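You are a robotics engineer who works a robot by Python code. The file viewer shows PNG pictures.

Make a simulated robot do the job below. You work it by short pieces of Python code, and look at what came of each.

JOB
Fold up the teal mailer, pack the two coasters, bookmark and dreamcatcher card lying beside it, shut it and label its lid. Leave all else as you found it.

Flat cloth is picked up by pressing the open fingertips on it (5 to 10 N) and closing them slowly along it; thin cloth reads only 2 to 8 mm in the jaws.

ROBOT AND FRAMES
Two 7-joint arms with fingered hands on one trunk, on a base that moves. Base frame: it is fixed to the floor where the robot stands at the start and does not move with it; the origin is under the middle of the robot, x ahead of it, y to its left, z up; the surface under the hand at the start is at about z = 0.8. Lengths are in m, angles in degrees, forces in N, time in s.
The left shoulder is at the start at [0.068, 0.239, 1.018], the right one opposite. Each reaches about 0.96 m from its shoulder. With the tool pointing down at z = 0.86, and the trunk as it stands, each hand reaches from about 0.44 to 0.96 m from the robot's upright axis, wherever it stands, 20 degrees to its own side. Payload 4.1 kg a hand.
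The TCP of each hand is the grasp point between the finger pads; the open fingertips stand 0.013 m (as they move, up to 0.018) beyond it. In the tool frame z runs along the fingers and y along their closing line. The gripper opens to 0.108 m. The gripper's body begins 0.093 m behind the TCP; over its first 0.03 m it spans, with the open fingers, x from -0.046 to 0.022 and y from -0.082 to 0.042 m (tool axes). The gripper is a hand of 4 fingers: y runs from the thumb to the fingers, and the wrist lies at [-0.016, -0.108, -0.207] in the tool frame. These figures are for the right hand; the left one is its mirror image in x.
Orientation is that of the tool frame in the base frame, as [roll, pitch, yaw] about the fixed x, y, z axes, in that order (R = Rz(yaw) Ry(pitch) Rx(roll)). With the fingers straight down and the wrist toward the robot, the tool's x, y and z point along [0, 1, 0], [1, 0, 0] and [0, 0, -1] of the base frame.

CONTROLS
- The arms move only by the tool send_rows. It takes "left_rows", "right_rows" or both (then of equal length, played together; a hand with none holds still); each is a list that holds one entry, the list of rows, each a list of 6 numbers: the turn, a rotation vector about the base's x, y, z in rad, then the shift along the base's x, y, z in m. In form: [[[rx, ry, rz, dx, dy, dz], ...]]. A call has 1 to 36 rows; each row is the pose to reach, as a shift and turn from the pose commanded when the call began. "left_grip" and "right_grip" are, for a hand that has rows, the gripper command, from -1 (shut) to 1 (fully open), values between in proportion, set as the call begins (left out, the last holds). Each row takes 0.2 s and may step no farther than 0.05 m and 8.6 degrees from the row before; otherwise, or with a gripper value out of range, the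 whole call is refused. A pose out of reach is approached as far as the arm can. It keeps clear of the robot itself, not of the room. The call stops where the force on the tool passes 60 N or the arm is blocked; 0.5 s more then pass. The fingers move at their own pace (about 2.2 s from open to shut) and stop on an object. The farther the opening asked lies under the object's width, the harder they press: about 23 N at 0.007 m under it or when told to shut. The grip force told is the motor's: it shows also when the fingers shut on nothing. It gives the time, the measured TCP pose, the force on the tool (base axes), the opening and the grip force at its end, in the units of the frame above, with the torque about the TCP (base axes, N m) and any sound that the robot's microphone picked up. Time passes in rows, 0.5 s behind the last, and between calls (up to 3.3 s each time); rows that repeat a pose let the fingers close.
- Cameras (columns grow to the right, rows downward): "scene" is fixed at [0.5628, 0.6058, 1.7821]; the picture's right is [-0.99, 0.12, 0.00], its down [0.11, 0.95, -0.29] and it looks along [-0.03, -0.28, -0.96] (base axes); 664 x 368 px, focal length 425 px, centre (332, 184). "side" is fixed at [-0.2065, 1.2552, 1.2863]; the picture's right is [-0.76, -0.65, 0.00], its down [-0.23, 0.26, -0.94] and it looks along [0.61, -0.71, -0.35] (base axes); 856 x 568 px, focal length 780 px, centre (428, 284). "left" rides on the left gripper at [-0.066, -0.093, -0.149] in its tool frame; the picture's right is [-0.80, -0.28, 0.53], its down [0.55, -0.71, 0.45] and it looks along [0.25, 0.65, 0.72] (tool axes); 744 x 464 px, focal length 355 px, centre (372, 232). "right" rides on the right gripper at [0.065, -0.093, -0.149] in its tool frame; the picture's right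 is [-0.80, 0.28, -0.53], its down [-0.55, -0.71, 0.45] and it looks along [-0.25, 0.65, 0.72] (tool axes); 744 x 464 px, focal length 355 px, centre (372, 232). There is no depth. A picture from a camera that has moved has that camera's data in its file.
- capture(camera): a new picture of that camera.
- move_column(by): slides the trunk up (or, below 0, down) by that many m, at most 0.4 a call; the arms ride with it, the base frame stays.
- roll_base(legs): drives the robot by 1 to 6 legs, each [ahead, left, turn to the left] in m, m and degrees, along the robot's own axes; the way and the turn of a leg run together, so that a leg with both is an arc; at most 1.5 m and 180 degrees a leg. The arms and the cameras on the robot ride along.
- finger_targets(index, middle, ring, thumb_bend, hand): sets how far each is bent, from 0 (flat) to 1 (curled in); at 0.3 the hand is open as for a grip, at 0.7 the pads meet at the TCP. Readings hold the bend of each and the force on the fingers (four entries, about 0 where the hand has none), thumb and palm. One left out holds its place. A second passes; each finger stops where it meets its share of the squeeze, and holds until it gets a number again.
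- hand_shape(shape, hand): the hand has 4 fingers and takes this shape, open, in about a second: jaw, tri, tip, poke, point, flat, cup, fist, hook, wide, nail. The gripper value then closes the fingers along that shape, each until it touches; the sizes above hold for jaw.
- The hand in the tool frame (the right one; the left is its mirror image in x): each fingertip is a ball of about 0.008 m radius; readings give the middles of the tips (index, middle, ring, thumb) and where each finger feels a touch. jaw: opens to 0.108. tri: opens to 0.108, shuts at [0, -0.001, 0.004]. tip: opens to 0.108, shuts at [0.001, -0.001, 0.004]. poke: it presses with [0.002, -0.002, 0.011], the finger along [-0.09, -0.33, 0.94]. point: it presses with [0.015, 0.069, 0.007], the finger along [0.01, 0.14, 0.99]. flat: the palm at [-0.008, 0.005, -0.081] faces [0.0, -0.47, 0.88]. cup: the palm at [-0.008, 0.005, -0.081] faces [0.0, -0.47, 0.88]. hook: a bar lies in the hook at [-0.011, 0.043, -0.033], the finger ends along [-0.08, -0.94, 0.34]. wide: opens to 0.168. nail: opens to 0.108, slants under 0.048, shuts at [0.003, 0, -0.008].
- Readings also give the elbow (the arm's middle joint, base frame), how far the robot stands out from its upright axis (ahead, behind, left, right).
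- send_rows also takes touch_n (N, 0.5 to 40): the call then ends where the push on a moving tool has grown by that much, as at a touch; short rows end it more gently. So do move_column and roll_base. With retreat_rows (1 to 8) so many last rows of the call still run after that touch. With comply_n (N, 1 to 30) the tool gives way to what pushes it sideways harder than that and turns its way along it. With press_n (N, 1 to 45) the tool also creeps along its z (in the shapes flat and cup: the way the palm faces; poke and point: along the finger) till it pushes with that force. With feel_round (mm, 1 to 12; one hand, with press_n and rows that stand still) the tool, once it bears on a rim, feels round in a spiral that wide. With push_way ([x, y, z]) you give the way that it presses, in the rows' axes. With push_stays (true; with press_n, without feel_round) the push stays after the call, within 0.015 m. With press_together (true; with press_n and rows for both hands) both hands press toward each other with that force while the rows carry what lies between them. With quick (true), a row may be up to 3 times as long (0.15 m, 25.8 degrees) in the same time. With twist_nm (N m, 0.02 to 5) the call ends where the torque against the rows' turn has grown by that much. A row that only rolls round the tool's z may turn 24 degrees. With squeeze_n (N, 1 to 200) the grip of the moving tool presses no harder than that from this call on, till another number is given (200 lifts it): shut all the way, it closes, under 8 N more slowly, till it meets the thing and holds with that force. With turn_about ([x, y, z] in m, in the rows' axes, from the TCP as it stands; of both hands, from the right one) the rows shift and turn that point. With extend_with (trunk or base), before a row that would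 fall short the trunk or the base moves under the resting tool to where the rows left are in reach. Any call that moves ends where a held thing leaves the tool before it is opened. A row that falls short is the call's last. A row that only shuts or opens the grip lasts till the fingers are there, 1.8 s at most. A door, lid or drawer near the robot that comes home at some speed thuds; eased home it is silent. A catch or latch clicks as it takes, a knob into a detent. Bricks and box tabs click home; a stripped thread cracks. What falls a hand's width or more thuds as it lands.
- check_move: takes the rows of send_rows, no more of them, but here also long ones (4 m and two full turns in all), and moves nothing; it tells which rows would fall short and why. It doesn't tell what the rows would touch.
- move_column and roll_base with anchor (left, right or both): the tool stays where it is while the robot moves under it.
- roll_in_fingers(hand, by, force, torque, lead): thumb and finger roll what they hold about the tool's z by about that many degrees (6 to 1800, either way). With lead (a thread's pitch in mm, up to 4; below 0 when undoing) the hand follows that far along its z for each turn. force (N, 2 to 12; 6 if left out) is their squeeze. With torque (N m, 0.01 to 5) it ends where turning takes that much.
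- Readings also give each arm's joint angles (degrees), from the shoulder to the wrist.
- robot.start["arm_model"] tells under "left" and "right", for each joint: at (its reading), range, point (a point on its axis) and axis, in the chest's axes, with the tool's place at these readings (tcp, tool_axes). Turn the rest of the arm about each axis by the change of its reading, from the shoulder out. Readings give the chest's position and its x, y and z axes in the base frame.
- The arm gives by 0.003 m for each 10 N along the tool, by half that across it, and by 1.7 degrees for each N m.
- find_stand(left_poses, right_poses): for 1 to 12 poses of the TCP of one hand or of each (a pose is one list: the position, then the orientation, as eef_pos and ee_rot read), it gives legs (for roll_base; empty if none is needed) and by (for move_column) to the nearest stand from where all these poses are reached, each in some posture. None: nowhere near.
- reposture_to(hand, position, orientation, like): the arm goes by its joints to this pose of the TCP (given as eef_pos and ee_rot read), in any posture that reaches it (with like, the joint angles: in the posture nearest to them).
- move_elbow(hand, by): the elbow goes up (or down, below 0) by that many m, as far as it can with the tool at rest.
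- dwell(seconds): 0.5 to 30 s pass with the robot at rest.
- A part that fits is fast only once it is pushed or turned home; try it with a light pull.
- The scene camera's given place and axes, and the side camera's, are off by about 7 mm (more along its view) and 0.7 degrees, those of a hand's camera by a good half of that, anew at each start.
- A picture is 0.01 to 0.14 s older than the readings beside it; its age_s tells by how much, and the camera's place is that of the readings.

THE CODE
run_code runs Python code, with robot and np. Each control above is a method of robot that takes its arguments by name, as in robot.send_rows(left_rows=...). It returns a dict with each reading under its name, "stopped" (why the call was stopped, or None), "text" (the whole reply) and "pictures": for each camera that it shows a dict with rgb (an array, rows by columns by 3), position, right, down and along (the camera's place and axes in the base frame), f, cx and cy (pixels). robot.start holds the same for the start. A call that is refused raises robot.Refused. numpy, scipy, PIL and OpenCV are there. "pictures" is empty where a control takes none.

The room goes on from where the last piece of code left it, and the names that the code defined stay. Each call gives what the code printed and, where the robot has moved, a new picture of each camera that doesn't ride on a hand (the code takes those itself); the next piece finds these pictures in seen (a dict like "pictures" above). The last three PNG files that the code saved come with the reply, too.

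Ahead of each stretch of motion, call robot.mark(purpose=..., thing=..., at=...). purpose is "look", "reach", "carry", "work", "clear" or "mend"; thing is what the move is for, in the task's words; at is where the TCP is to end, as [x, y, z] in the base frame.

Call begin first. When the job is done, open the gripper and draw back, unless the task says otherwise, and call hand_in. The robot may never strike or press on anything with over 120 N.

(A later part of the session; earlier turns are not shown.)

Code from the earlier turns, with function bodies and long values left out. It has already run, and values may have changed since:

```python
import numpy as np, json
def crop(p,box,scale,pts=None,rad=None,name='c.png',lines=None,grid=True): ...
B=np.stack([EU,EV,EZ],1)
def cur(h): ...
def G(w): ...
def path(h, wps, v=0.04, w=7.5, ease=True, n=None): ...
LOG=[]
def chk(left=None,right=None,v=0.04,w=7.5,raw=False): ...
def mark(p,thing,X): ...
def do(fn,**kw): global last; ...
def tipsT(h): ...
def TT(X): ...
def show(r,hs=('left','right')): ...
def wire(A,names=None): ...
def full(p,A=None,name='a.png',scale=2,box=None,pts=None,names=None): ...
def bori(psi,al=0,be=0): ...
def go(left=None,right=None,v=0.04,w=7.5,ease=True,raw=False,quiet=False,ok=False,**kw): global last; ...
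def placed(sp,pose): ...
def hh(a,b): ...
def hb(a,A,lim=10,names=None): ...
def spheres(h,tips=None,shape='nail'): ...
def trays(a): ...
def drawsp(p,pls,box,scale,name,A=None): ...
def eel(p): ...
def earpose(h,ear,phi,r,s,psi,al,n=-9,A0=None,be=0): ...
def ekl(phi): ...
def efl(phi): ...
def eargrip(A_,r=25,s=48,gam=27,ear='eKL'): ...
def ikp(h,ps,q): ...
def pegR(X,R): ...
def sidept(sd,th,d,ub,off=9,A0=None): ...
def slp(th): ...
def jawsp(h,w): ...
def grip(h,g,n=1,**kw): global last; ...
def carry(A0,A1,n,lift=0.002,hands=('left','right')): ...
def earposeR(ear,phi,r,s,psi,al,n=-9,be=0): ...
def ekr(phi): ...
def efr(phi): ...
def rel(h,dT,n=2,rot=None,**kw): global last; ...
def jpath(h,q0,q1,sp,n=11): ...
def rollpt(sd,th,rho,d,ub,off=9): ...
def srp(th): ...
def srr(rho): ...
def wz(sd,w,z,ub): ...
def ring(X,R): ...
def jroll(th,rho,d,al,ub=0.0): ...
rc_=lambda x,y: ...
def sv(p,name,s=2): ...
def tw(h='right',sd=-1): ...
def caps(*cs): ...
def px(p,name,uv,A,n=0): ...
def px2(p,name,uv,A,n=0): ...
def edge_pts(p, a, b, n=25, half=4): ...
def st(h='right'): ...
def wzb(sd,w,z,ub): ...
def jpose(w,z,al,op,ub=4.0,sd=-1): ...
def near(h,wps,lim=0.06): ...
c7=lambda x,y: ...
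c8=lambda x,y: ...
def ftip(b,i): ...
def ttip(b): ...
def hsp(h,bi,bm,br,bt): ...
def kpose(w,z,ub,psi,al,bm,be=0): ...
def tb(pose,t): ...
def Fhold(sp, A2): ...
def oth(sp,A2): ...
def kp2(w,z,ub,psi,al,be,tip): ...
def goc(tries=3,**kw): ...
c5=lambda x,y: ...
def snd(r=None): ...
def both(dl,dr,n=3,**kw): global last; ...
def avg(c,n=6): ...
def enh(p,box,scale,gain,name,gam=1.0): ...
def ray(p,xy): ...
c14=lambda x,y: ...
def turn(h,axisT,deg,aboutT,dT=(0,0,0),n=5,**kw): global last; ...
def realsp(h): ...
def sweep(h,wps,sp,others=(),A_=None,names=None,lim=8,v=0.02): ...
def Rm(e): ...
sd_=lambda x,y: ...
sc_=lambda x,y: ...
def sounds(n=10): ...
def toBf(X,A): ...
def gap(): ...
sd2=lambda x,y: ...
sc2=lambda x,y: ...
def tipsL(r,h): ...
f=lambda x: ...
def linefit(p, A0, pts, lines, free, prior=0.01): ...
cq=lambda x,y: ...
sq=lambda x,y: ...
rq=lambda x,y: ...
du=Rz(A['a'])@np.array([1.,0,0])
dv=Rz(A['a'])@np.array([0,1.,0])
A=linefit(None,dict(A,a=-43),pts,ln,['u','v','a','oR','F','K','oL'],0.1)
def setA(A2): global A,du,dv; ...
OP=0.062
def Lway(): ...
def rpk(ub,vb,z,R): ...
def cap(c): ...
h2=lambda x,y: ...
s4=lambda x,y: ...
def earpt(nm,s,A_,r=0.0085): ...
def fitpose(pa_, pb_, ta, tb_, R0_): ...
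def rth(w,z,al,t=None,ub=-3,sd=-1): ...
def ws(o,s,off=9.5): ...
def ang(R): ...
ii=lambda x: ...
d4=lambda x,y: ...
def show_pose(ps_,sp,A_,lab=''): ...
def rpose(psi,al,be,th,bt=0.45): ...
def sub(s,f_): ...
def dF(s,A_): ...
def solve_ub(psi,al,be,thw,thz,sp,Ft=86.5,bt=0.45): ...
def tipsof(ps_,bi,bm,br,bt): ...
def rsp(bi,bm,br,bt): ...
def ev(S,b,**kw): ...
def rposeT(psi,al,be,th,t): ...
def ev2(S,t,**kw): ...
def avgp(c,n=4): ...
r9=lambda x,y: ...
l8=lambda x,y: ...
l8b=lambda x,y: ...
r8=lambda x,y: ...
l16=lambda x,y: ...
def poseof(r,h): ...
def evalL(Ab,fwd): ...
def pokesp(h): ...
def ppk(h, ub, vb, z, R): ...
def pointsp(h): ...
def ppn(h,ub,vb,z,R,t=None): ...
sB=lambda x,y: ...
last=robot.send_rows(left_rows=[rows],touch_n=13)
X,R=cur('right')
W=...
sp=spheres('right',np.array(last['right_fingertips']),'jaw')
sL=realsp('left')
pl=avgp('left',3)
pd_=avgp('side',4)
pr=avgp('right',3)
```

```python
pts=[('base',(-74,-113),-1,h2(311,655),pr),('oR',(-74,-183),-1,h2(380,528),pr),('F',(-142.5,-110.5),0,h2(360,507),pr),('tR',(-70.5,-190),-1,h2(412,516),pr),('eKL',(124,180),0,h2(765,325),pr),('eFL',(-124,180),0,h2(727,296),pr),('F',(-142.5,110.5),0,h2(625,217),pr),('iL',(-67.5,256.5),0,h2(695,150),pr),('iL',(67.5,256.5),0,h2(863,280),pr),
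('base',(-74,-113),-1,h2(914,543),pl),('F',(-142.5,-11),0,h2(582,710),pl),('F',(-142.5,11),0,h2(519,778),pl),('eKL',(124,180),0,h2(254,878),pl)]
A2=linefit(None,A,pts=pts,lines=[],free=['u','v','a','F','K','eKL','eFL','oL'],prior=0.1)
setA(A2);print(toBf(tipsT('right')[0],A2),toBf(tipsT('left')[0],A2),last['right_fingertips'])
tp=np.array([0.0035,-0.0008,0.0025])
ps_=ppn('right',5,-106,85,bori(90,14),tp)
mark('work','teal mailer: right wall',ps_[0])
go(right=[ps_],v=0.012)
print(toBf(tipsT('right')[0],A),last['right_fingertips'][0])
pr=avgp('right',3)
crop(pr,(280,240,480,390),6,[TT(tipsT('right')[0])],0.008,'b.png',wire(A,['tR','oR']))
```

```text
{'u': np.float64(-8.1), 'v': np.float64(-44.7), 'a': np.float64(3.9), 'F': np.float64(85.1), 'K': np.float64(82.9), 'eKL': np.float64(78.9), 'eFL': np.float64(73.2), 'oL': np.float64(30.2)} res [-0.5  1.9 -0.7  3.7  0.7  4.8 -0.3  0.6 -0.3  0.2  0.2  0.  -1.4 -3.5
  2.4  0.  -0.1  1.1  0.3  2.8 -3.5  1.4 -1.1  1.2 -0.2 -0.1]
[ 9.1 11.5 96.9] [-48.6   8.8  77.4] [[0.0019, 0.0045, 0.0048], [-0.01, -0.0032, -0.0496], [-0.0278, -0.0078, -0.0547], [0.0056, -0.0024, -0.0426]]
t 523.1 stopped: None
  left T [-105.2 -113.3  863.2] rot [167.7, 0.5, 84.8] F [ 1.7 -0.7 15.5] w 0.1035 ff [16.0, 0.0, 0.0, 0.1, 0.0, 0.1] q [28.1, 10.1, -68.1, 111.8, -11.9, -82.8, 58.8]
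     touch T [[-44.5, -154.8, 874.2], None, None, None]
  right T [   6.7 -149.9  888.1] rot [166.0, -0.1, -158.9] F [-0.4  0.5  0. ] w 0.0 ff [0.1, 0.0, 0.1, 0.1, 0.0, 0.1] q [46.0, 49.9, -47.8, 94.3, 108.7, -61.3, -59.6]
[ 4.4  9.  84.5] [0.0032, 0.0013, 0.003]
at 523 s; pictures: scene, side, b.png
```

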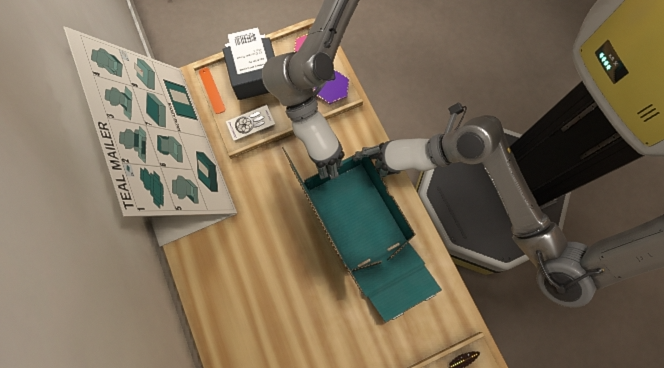

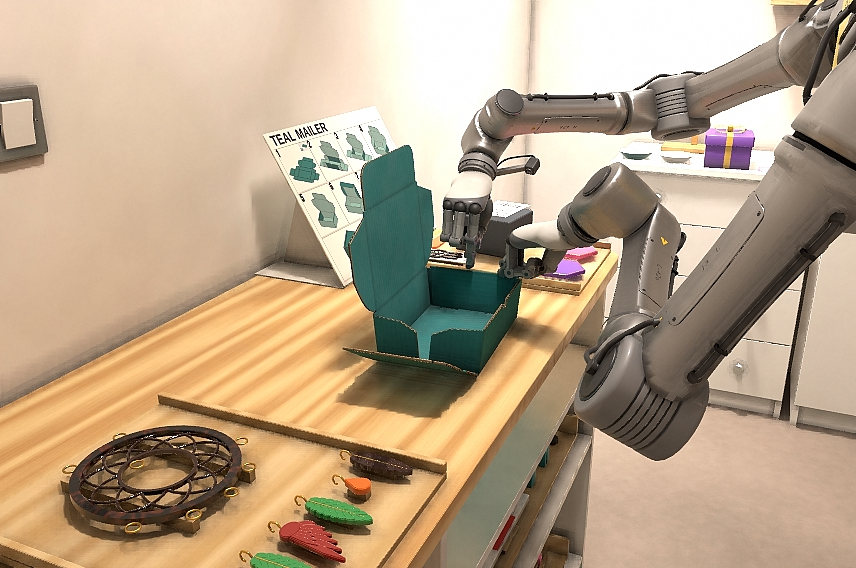

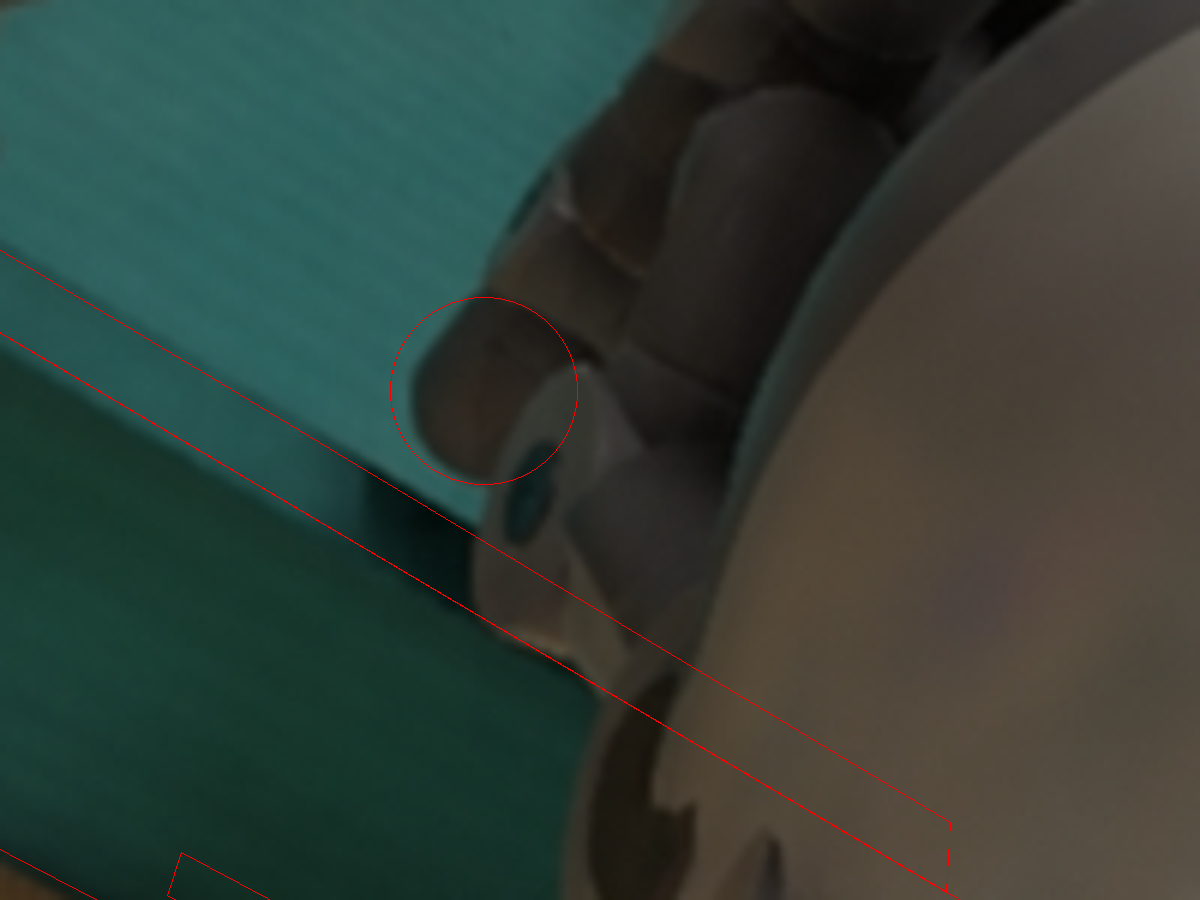

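```python
d1=B@(-dv*0.002)
rows=[[0,0,0]+[float(x) for x in d1+np.array([0,0,-z])] for z in np.arange(0,0.0201,0.002)]
last=robot.send_rows(right_rows=[rows],touch_n=12);LOG.append(last);show(last)
print(toBf(tipsT('right')[0],A))
f=last['right_contact_force'][2]
rel('right',(0,0,-min(0.007,max(0.001,(16-f)*0.0006))),n=3)
print(toBf(tipsT('right')[0],A),toBf(tipsT('left')[0],A))
```

```text
t 525.5 stopped: stopped in row 9 (right hand): the force on the tool changed by as much as was asked; the commanded pose now lies on the row's line, as far along as the tool got
  left T [-104.1 -113.2  864.9] rot [166.8, 0.8, 85.0] F [1.9 0.3 6.7] w 0.1035 ff [6.9, 0.0, 0.0, 0.1, 0.0, 0.0] q [27.9, 10.2, -68.1, 112.0, -12.8, -82.2, 59.0]
     touch T [[-48.5, -153.8, 872.1], None, None, None]
  right T [   8.2 -152.9  881.7] rot [166.0, -0.1, -159.0] F [-0.6 -2.   3.6] w 0.0 ff [3.6, 0.0, 0.1, 0.1, 0.0, 0.0] q [45.5, 49.6, -47.6, 93.4, 108.5, -61.6, -60.5]
     touch T [[6.6, -150.8, 873.3], None, None, None]
  >> heard: click, click
[ 5.8  5.1 77.3]
t 526.6 stopped: None
  left T [-106.  -113.8  865.5] rot [167.1, 0.6, 85.0] F [-1.2  2.2  4.7] w 0.1035 ff [4.4, 0.1, 0.0, 0.0, 0.1, 0.1] q [27.9, 10.1, -68.1, 111.8, -12.5, -82.5, 58.9]
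     touch T [[-48.6, -154.9, 875.1], None, None, None]
  right T [   9.2 -150.3  881.2] rot [165.9, 0.0, -159.0] F [-1.5 -1.  15.2] w 0.0 ff [16.0, 0.1, 0.1, 0.1, 0.0, 0.0] q [45.4, 49.2, -47.5, 92.8, 108.5, -61.6, -61.0]
     touch T [[5.8, -149.6, 873.6], None, None, None]
[ 6.9  5.8 76.4] [-51.9  10.3  77.9]
at 527 s; pictures: scene, side
```

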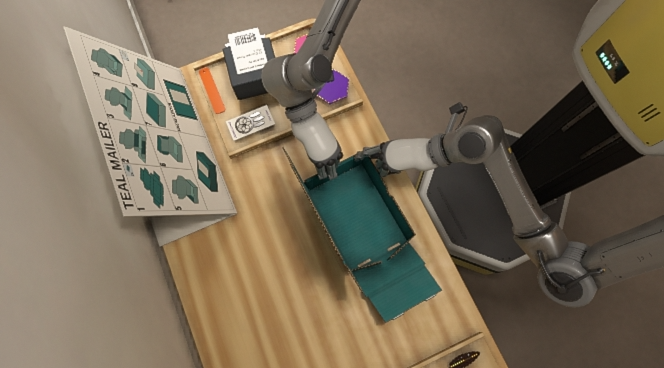

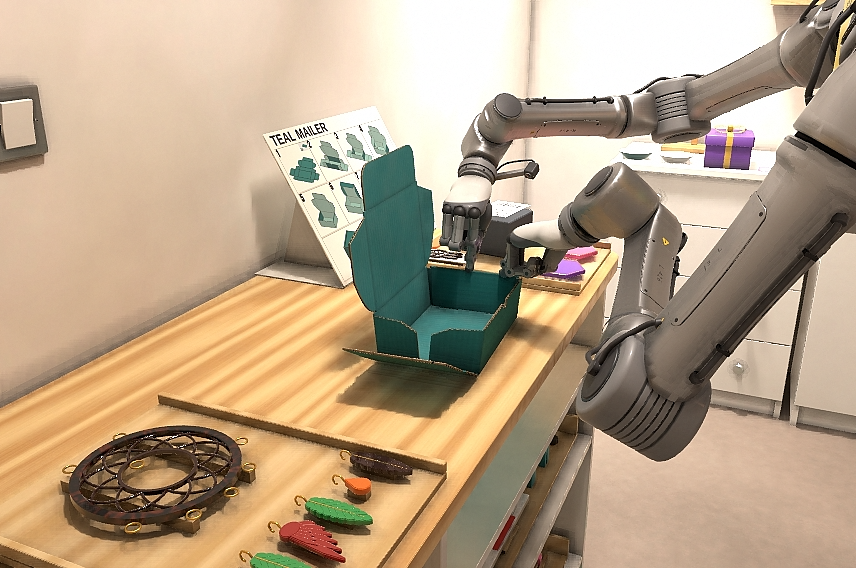

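```python
print(last['text'][-200:])
sR=realsp('right');X,R=cur('left')
p1=(X+np.array([-0.012,0.02,0.045]),bori(-30,12,0))
W=[(np.array([-0.115,0.06,0.935]),bori(-55,22,0)),jpose(-140,115,36,OP,ub=-20,sd=1),jpose(-152,70,38,OP,ub=10,sd=1)]
print(hh(placed(jawsp('left',0.108),p1),sR),hb(placed(jawsp('left',0.108),p1),A,15))
for ps in path('left',[p1]+W,0.03,6,False):
    s=placed(jawsp('left',0.08 if ps[0][1]<0.1 else OP),ps);print(np.round(ps[0]*1000),hh(s,sR)[0],hb(s,A,12),trays(s))
LW=[(-133,72,40,OP),(-112,98,40,OP),(-85,116,40,OP),(-55,125,40,OP),(-9,127,40,OP),(25,127,38,OP),(50,105,36,OP),(55,83,33,OP),(56,58,15,0.052),(46,35,0,0.04),(16,30,0,0.008)]
for w,z,al,op in LW:
    s=placed(jawsp('left',op),jpose(w,z,al,op,ub=12,sd=1));print(w,z,hh(s,sR)[0],hb(s,A,12,['lid','dL','K','F','eFL','eKL','iL','oL']),trays(s))
chk(left=[p1]+W+[jpose(w,z,al,op,ub=12,sd=1) for w,z,al,op in LW[:6]],v=0.045,w=8)
```

```text
ng: [-0.1064, 0.279, 16.9]
stands out: [0.686, 0.289, 0.332, 0.561]
chest position: [-0.1058, 0.2766, 1.2526]
chest axes: [[0.9569, 0.2903, -0.0013], [-0.2903, 0.9569, 0.0007], [0.0015, -0.0003, 1.0]]
(52, 'm2', 'i1') {}
[-115. -104.  896.] 55 {} {}
[-118.  -90.  912.] 61 {} {}
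[-118.  -69.  920.] 71 {} {}
[-117.  -41.  926.] 87 {} {}
[-117.  -10.  931.] 109 {} {}
[-116.   23.  934.] 135 {} {}
[-115.   53.  935.] 160 {} {}
[-113.   82.  934.] 185 {} {}
[-108.  113.  932.] 218 {} {}
[-101.  145.  928.] 245 {} {}
[-91. 176. 922.] 271 {} {}
[-80. 203. 915.] 294 {} {}
[-68. 225. 907.] 312 {} {}
[-57. 240. 897.] 324 {} {}
[-43. 248. 878.] 332 {} {}
[-27. 253. 850.] 337 {} {'Lrail': (4, 't3'), 'Litems': (11, 't2')}
-133 72 318 {'iL': (1, 'm3')} {'Lrail': (16, 't2')}
-112 98 295 {} {}
-85 116 268 {} {}
-55 125 237 {'iL': (-1, 't3')} {}
-9 127 191 {} {}
25 127 158 {} {}
50 105 133 {'eFL': (11, 't3'), 'eKL': (-1, 't3')} {}
55 83 128 {'eFL': (8, 't3'), 'eKL': (-4, 't3')} {}
56 58 123 {'eFL': (9, 't3'), 'eKL': (-4, 't3')} {}
46 35 124 {'eFL': (8, 't3'), 'eKL': (-4, 't3')} {}
16 30 140 {'eFL': (8, 't3'), 'eKL': (-5, 't3')} {}
rows [17]
every row is in reach
left fingertips at the last pose, as now bent (base frame): [[0.435, 0.469, 0.942], [0.425, 0.566, 0.949], [0.438, 0.577, 0.952], [0.423, 0.509, 0.947]]
at 527 s; pictures: scene, side
```

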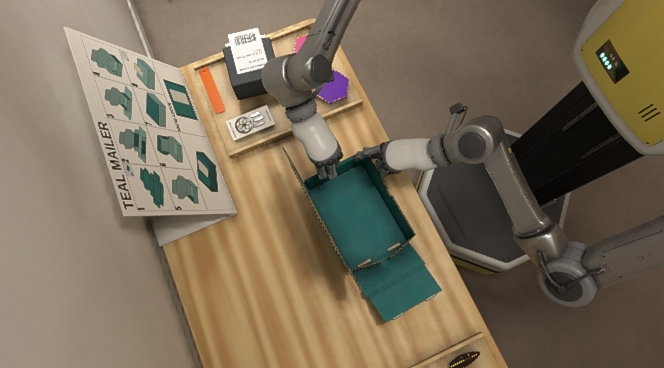

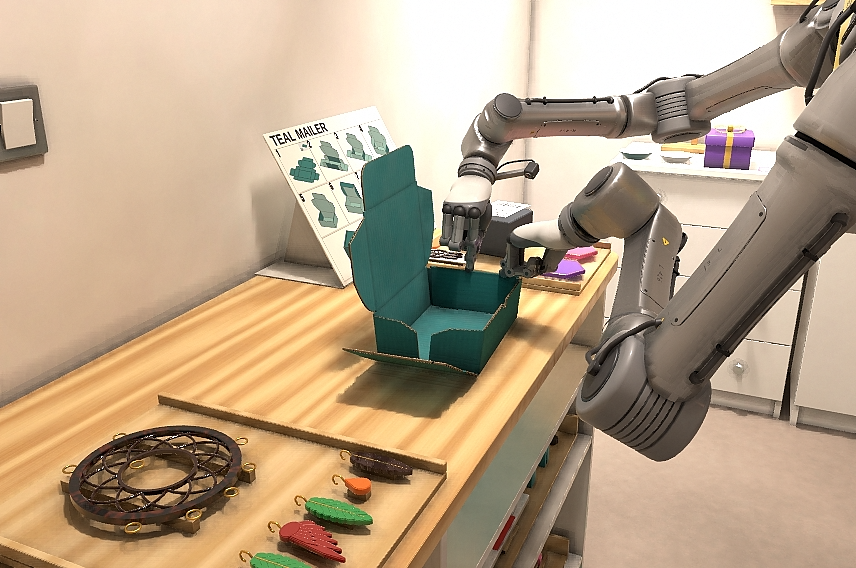

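```python
for w,z,al in [(-148,85,33),(-143,67,34),(-135,65,38),(-130,68,40),(-122,80,40)]:
    s=placed(jawsp('left',OP),jpose(w,z,al,OP,ub=12,sd=1));print(w,z,al,hb(s,A,12),trays(s))
mark('clear','teal mailer: right wall',p1[0])
go(left=[p1],v=0.025)
do('hand_shape',shape='jaw',hand='left')
W=[(np.array([-0.115,0.06,0.935]),bori(-55,22,0)),jpose(-140,118,32,OP,ub=-15,sd=1),jpose(-148,85,33,OP,ub=8,sd=1),jpose(-143,68,34,OP,ub=12,sd=1)]
mark('reach','teal mailer: left side wall',W[-1][0])
go(left=W,v=0.035,w=7,left_grip=G(OP))
print(last['left_fingertips'],[toBf(x,A) for x in tipsT('left')])
pl=avgp('left',2);pd_=avgp('side',2)
full(pl,A,'b.png',2,names=['base','F','oL','iL','K','eFL','eKL'])
enh(pd_,(280,230,540,420),5,1.2,'c.png',0.8)
```

```text
-148 85 33 {} {}
-143 67 34 {'iL': (11, 'm3')} {'Lrail': (9, 't2'), 'Litems': (18, 't2')}
-135 65 38 {'iL': (3, 'm3'), 'table': (12, 't3')} {'Lrail': (11, 't2'), 'Litems': (19, 't1')}
-130 68 40 {'iL': (-1, 'r3')} {'Lrail': (14, 't2')}
-122 80 40 {'iL': (-1, 'm3')} {}
t 528.6 stopped: None
  left T [-115.5  -94.5  906.4] rot [168.8, -0.3, 80.7] F [ 0.6 -0.4  0.7] w 0.1035 ff [0.0, 0.0, 0.1, 0.0, 0.0, 0.1] q [30.0, 12.4, -65.4, 120.9, -5.9, -88.7, 53.0]
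  right T [   9.6 -152.1  881.2] rot [165.9, 0.1, -159.0] F [-0.8 -3.5 16.3] w 0.0 ff [16.5, 0.0, 0.0, 0.0, 0.1, 0.0] q [45.4, 49.3, -47.4, 92.8, 108.6, -61.7, -61.0]
     touch T [[7.4, -149.6, 873.2], None, None, None]
t 529.5 stopped: None
  left T [-115.4  -94.4  906.4] rot [168.8, -0.3, 80.7] F [0.5 0.8 0. ] w 0.1049 ff [0.0, 0.0, 0.0, 0.1, 0.1, 0.1] q [30.0, 12.4, -65.4, 120.8, -5.8, -88.7, 53.0]
  right T [   9.8 -151.7  881.2] rot [165.9, 0.1, -159.0] F [-1.9 -2.9 16.6] w 0.0 ff [16.5, 0.0, 0.0, 0.0, 0.0, 0.0] q [45.4, 49.2, -47.4, 92.8, 108.6, -61.7, -61.0]
     touch T [[6.7, -150.4, 873.5], None, None, None]
t 533.8 stopped: None
  left T [-25.9 247.  852.6] rot [146.0, 0.3, 20.8] F [0.6 0.1 0.2] w 0.0624 ff [0.0, 0.0, 0.0, 0.0, 0.0, 0.1] q [67.9, 62.0, -123.3, 81.5, 29.2, 57.8, 29.4]
  right T [   9.1 -150.3  873.3] rot [166.2, -0.2, -159.0] F [ 1.2 -0.1 -1. ] w 0.0 ff [0.1, 0.0, 0.0, 0.1, 0.0, 0.0] q [45.0, 49.1, -47.8, 92.9, 108.2, -61.3, -61.2]
[[-0.0084, 0.0378, 0.005], [0.0092, 0.0384, 0.0038], [0.027, 0.0393, -0.0002], [0.0038, -0.0394, 0.0025]] [array([ -6.3, 371.1,  68.6]), array([ 11.3, 371.3,  69.9]), array([ 29.1, 372.8,  73.6]), array([  5.6, 436.5,  27.5])]
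at 534 s; pictures: scene, side, b.png, c.png
```

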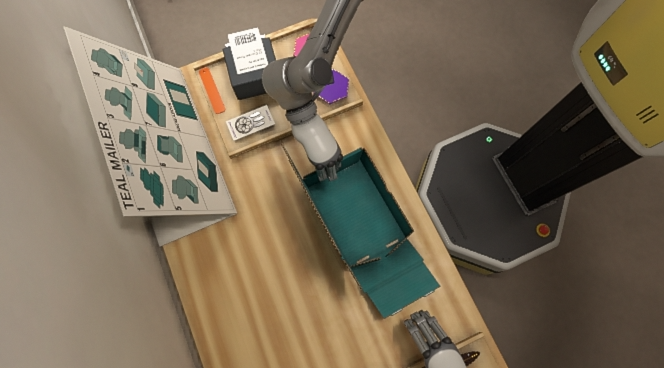

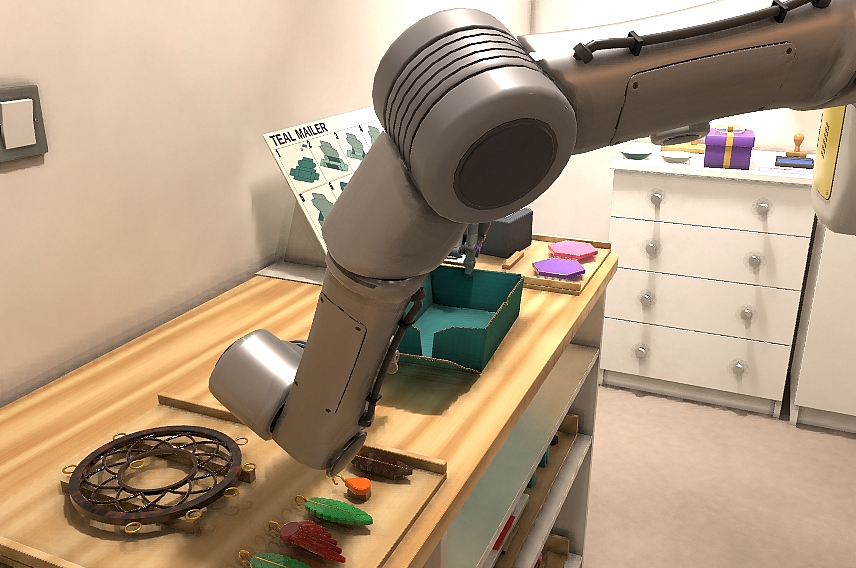

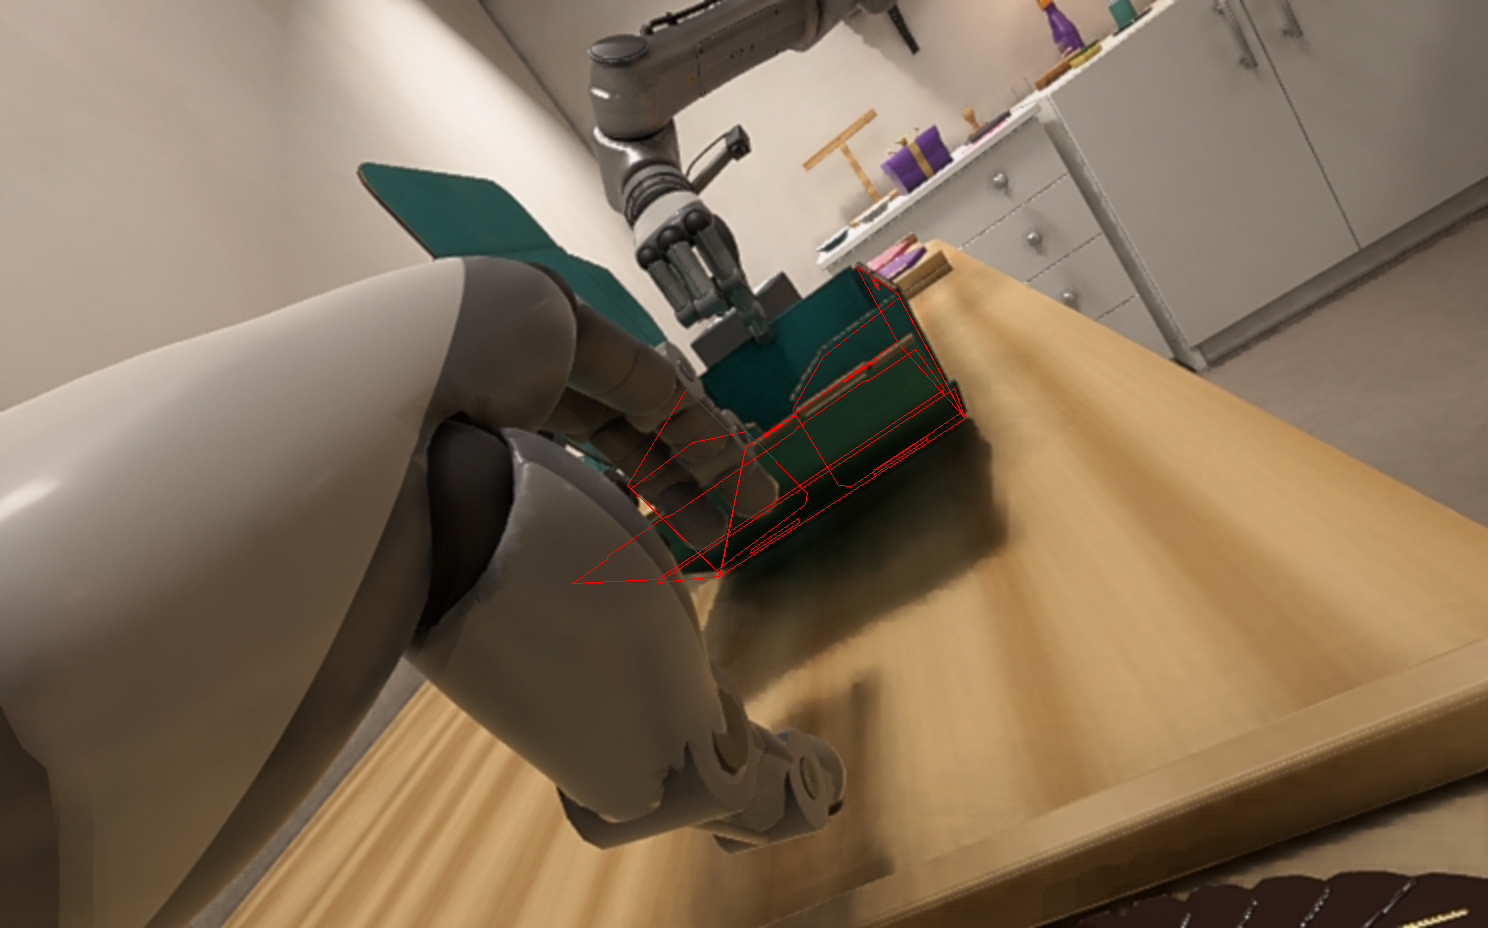

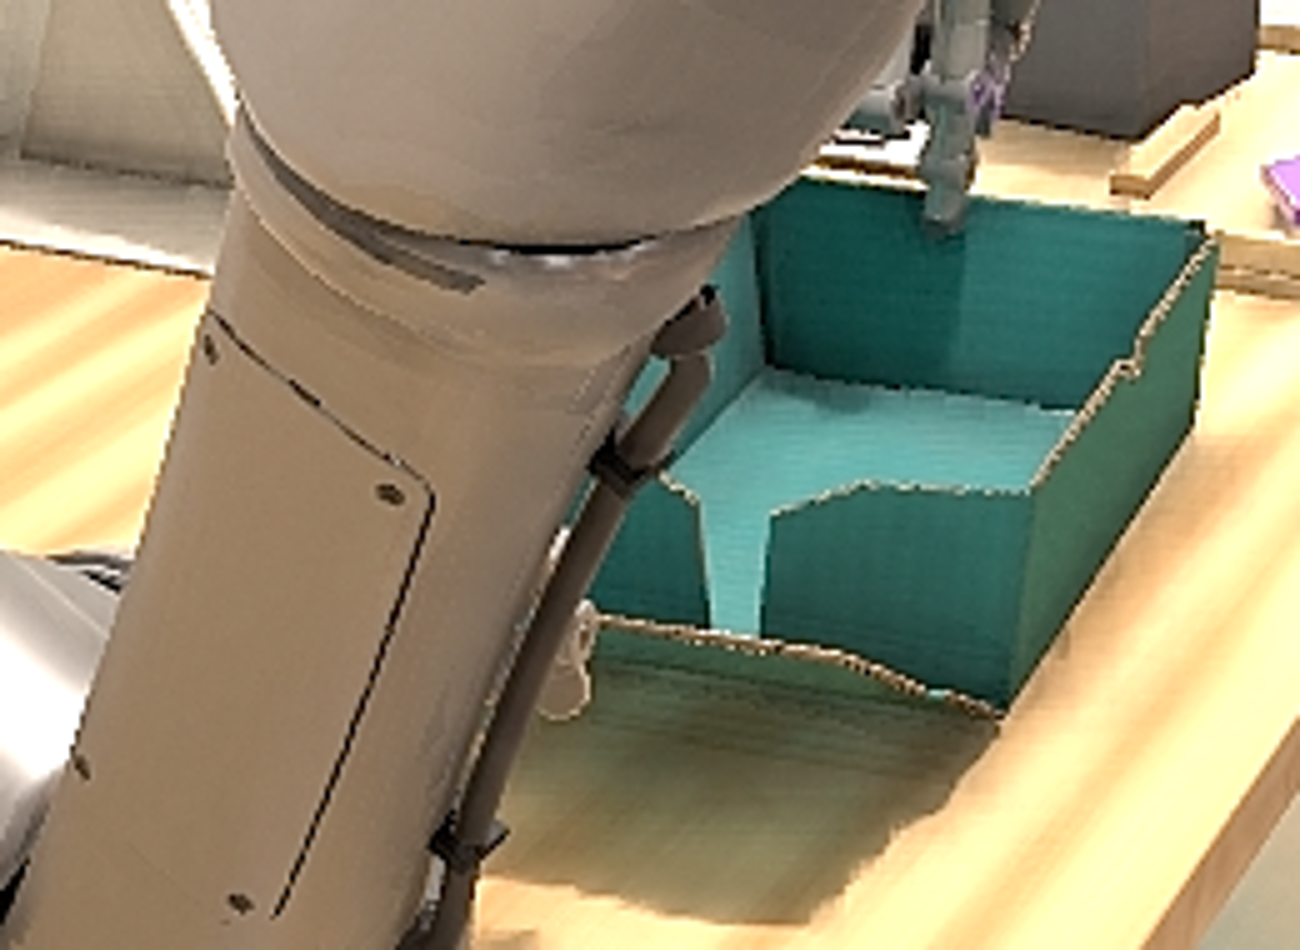

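```python
ps=avgp('scene',3);pr=avgp('right',2)
full(pr,A,'b.png',2,names=['base','F','oR','K','eFL','eKL','tR','iL'])
crop(ps,(270,130,470,340),4,None,0.008,'a.png',wire(A))
```

```text
at 534 s; pictures: b.png, a.png
```

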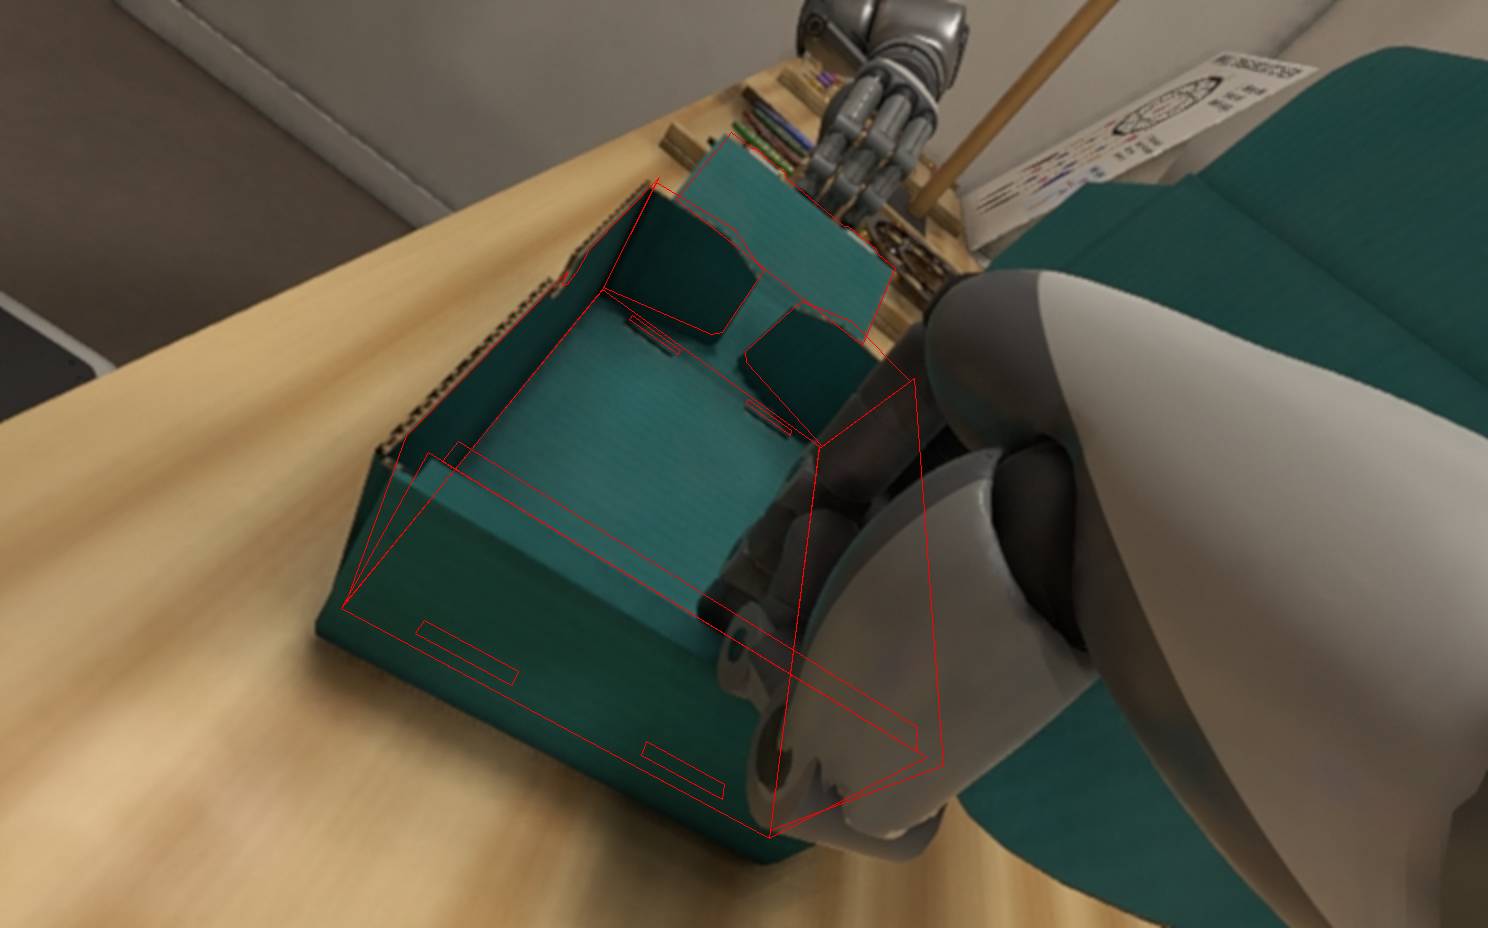

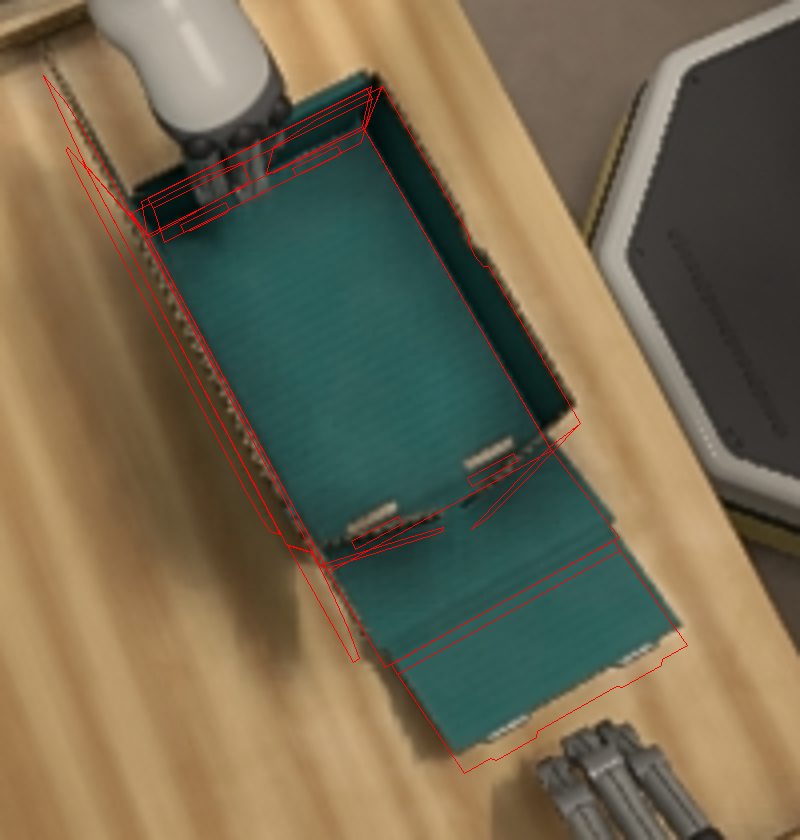

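```python
pts=[('base',(-74,-113),-1,h2(317,628),pr),('oR',(-74,-183),-1,h2(396,473),pr),('F',(-142.5,-110.5),0,h2(379,452),pr),('tR',(-70.5,-190),-1,h2(431,460),pr),('eKL',(124,180),0,h2(797,307),pr),('eFL',(-124,180),0,h2(757,281),pr),('F',(-142.5,110.5),0,h2(651,182),pr),('iL',(-67.5,256.5),0,h2(724,135),pr),('iL',(67.5,256.5),0,h2(893,270),pr),('base',(74,-113),-1,h2(763,862),pr),
('base',(-74,113),-1,h2(967,416),pl),('iL',(-67.5,256.5),0,h2(912,339),pl),
('iL',(-67.5,256.5),0,sB(681,625),ps),('iL',(67.5,256.5),0,sB(457,752),ps),('F',(-142.5,110.5),0,sB(574,404),ps),('F',(-142.5,-110.5),0,sB(377,73),ps),('dR',(259,-162),0,sB(46,52),ps)]
A2=linefit(None,A,pts=pts,lines=[],free=['u','v','a','F','K','eKL','eFL','oL','lid'],prior=0.1)
setA(A2);print(toBf(tipsT('right')[0],A2),[toBf(x,A) for x in tipsT('left')])
tp=np.array(last['right_fingertips'])[0];spR=spheres('right',np.array(last['right_fingertips']),'jaw')
W=[ppn('right',7,-85,74,bori(90,13),tp),ppn('right',7,-30,50,bori(90,12),tp),ppn('right',7,-18,15,bori(90,11),tp)]
sweep('right',W,spR,[realsp('left')],lim=8,v=0.02)
```

```text
{'u': np.float64(-9.3), 'v': np.float64(-53.2), 'a': np.float64(3.9), 'F': np.float64(85.3), 'K': np.float64(82.7), 'eKL': np.float64(80.5), 'eFL': np.float64(77.3), 'oL': np.float64(30.5), 'lid': np.float64(1.5)} res [-1.5  1.3  0.3 -0.  -0.2  0.7  1.4 -2.  -0.  -0.1  1.  -0.1  0.4 -1.
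  1.5 -1.4  0.6  0.4 -1.7  0.8 -0.7 -1.   1.1 -0.1  0.1  0.9  0.4  0.9
  0.3  1.1  0.1 -0.   0.3  0.9]
[ 9.2 16.9 68.2] [array([ -4.6, 379.5,  68.6]), array([ 13. , 379.7,  69.9]), array([ 30.8, 381.2,  73.6]), array([  7.3, 444.9,  27.5])]
[6, -134, 879] [311] {}
[4, -115, 874] [291] {}
[3, -97, 865] [272] {}
[2, -84, 855] [258] {}
[2, -77, 840] [250] {}
[2, -72, 820] [246] {'base': (7, 'i3')}
at 534 s; pictures: none, as the robot has not moved
```

```python
mark('reach','teal mailer: floor',W[-1][0])
go(right=W,v=0.03)
rel('right',(0,0,-0.018),n=8,touch_n=10)
f=last['right_contact_force'][2]
rel('right',(0,0,-min(0.007,max(0.001,(16-f)*0.0006))),n=2)
print(toBf(tipsT('right')[0],A))
def jl(w,z,al,op=OP,ub=12): return jpose(w,z,al,op,ub=ub,sd=1)
W=[jl(-137,65,37),jl(-129,68,40),jl(-118,84,40),jl(-100,104,40)]
mark('work','teal mailer: left side wall',W[-1][0])
goc(left=W,v=0.015,w=5)
pr=avgp('right',2);pl=avgp('left',2)
full(pr,A,'b.png',2,names=['base','F','oR','K','eFL','eKL'])
full(pl,A,'c.png',2,names=['base','F','K','eFL','eKL'])
```

```text
t 535.5 stopped: None
  left T [-25.7 246.  852. ] rot [145.8, 0.3, 20.8] F [-0.5  0.3  0.7] w 0.0624 ff [0.1, 0.0, 0.1, 0.0, 0.0, 0.0] q [67.8, 61.8, -123.3, 81.2, 29.2, 58.0, 29.5]
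  right T [  1.3 -72.5 820.2] rot [168.6, 0.0, -159.3] F [-0.4  0.2 -0.3] w 0.0 ff [0.0, 0.0, 0.0, 0.0, 0.0, 0.1] q [45.9, 40.4, -55.1, 91.7, 97.6, -54.5, -54.5]
t 537.2 stopped: stopped in row 6 (right hand): the force on the tool changed by as much as was asked; the commanded pose now lies on the row's line, as far along as the tool got
  left T [-25.9 246.  851.7] rot [146.0, 0.4, 20.7] F [-0.2  0.2  0.1] w 0.0624 ff [0.0, 0.0, 0.0, 0.0, 0.0, 0.0] q [67.8, 61.8, -123.3, 81.2, 29.2, 58.0, 29.4]
  right T [  3.4 -73.  813.7] rot [168.6, 0.1, -159.4] F [-0.  -0.4  0.9] w 0.0 ff [1.4, 0.1, 0.0, 0.1, 0.0, 0.0] q [45.6, 39.8, -55.0, 90.7, 97.5, -54.5, -55.2]
     touch T [[-1.9, -67.9, 802.2], None, None, None]
t 538.1 stopped: None
  left T [-25.4 246.9 851.3] rot [145.8, 0.3, 20.7] F [ 0.6 -0.1  0.1] w 0.0624 ff [0.1, 0.1, 0.0, 0.0, 0.1, 0.0] q [67.7, 61.6, -123.3, 80.9, 29.2, 58.2, 29.5]
  right T [  2.3 -70.8 813.4] rot [168.7, 0.0, -159.4] F [-1.2 -0.5 15.2] w 0.0 ff [15.5, 0.1, 0.1, 0.0, 0.1, 0.0] q [45.6, 39.6, -55.0, 90.3, 97.5, -54.5, -55.4]
     touch T [[-4.0, -65.9, 801.9], None, None, None]
[ 7.6 94.8  9.6]
t 540.8 stopped: None
  left T [-23.9 190.5 885.2] rot [140.1, 0.0, 20.7] F [ 0.  -0.2 -0.1] w 0.0627 ff [0.1, 0.1, 0.1, 0.0, 0.0, 0.0] q [67.6, 61.4, -118.1, 87.2, 31.4, 54.9, 28.7]
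  right T [  1.9 -71.8 811. ] rot [168.9, -0.2, -159.5] F [ 0.1  2.2 12. ] w 0.0 ff [12.0, 0.1, 0.0, 0.0, 0.1, 0.0] q [45.6, 39.5, -55.2, 90.2, 97.3, -54.5, -55.2]
     touch T [[-6.8, -83.0, 803.8], None, None, None]
at 541 s; pictures: scene, side, b.png, c.png
```

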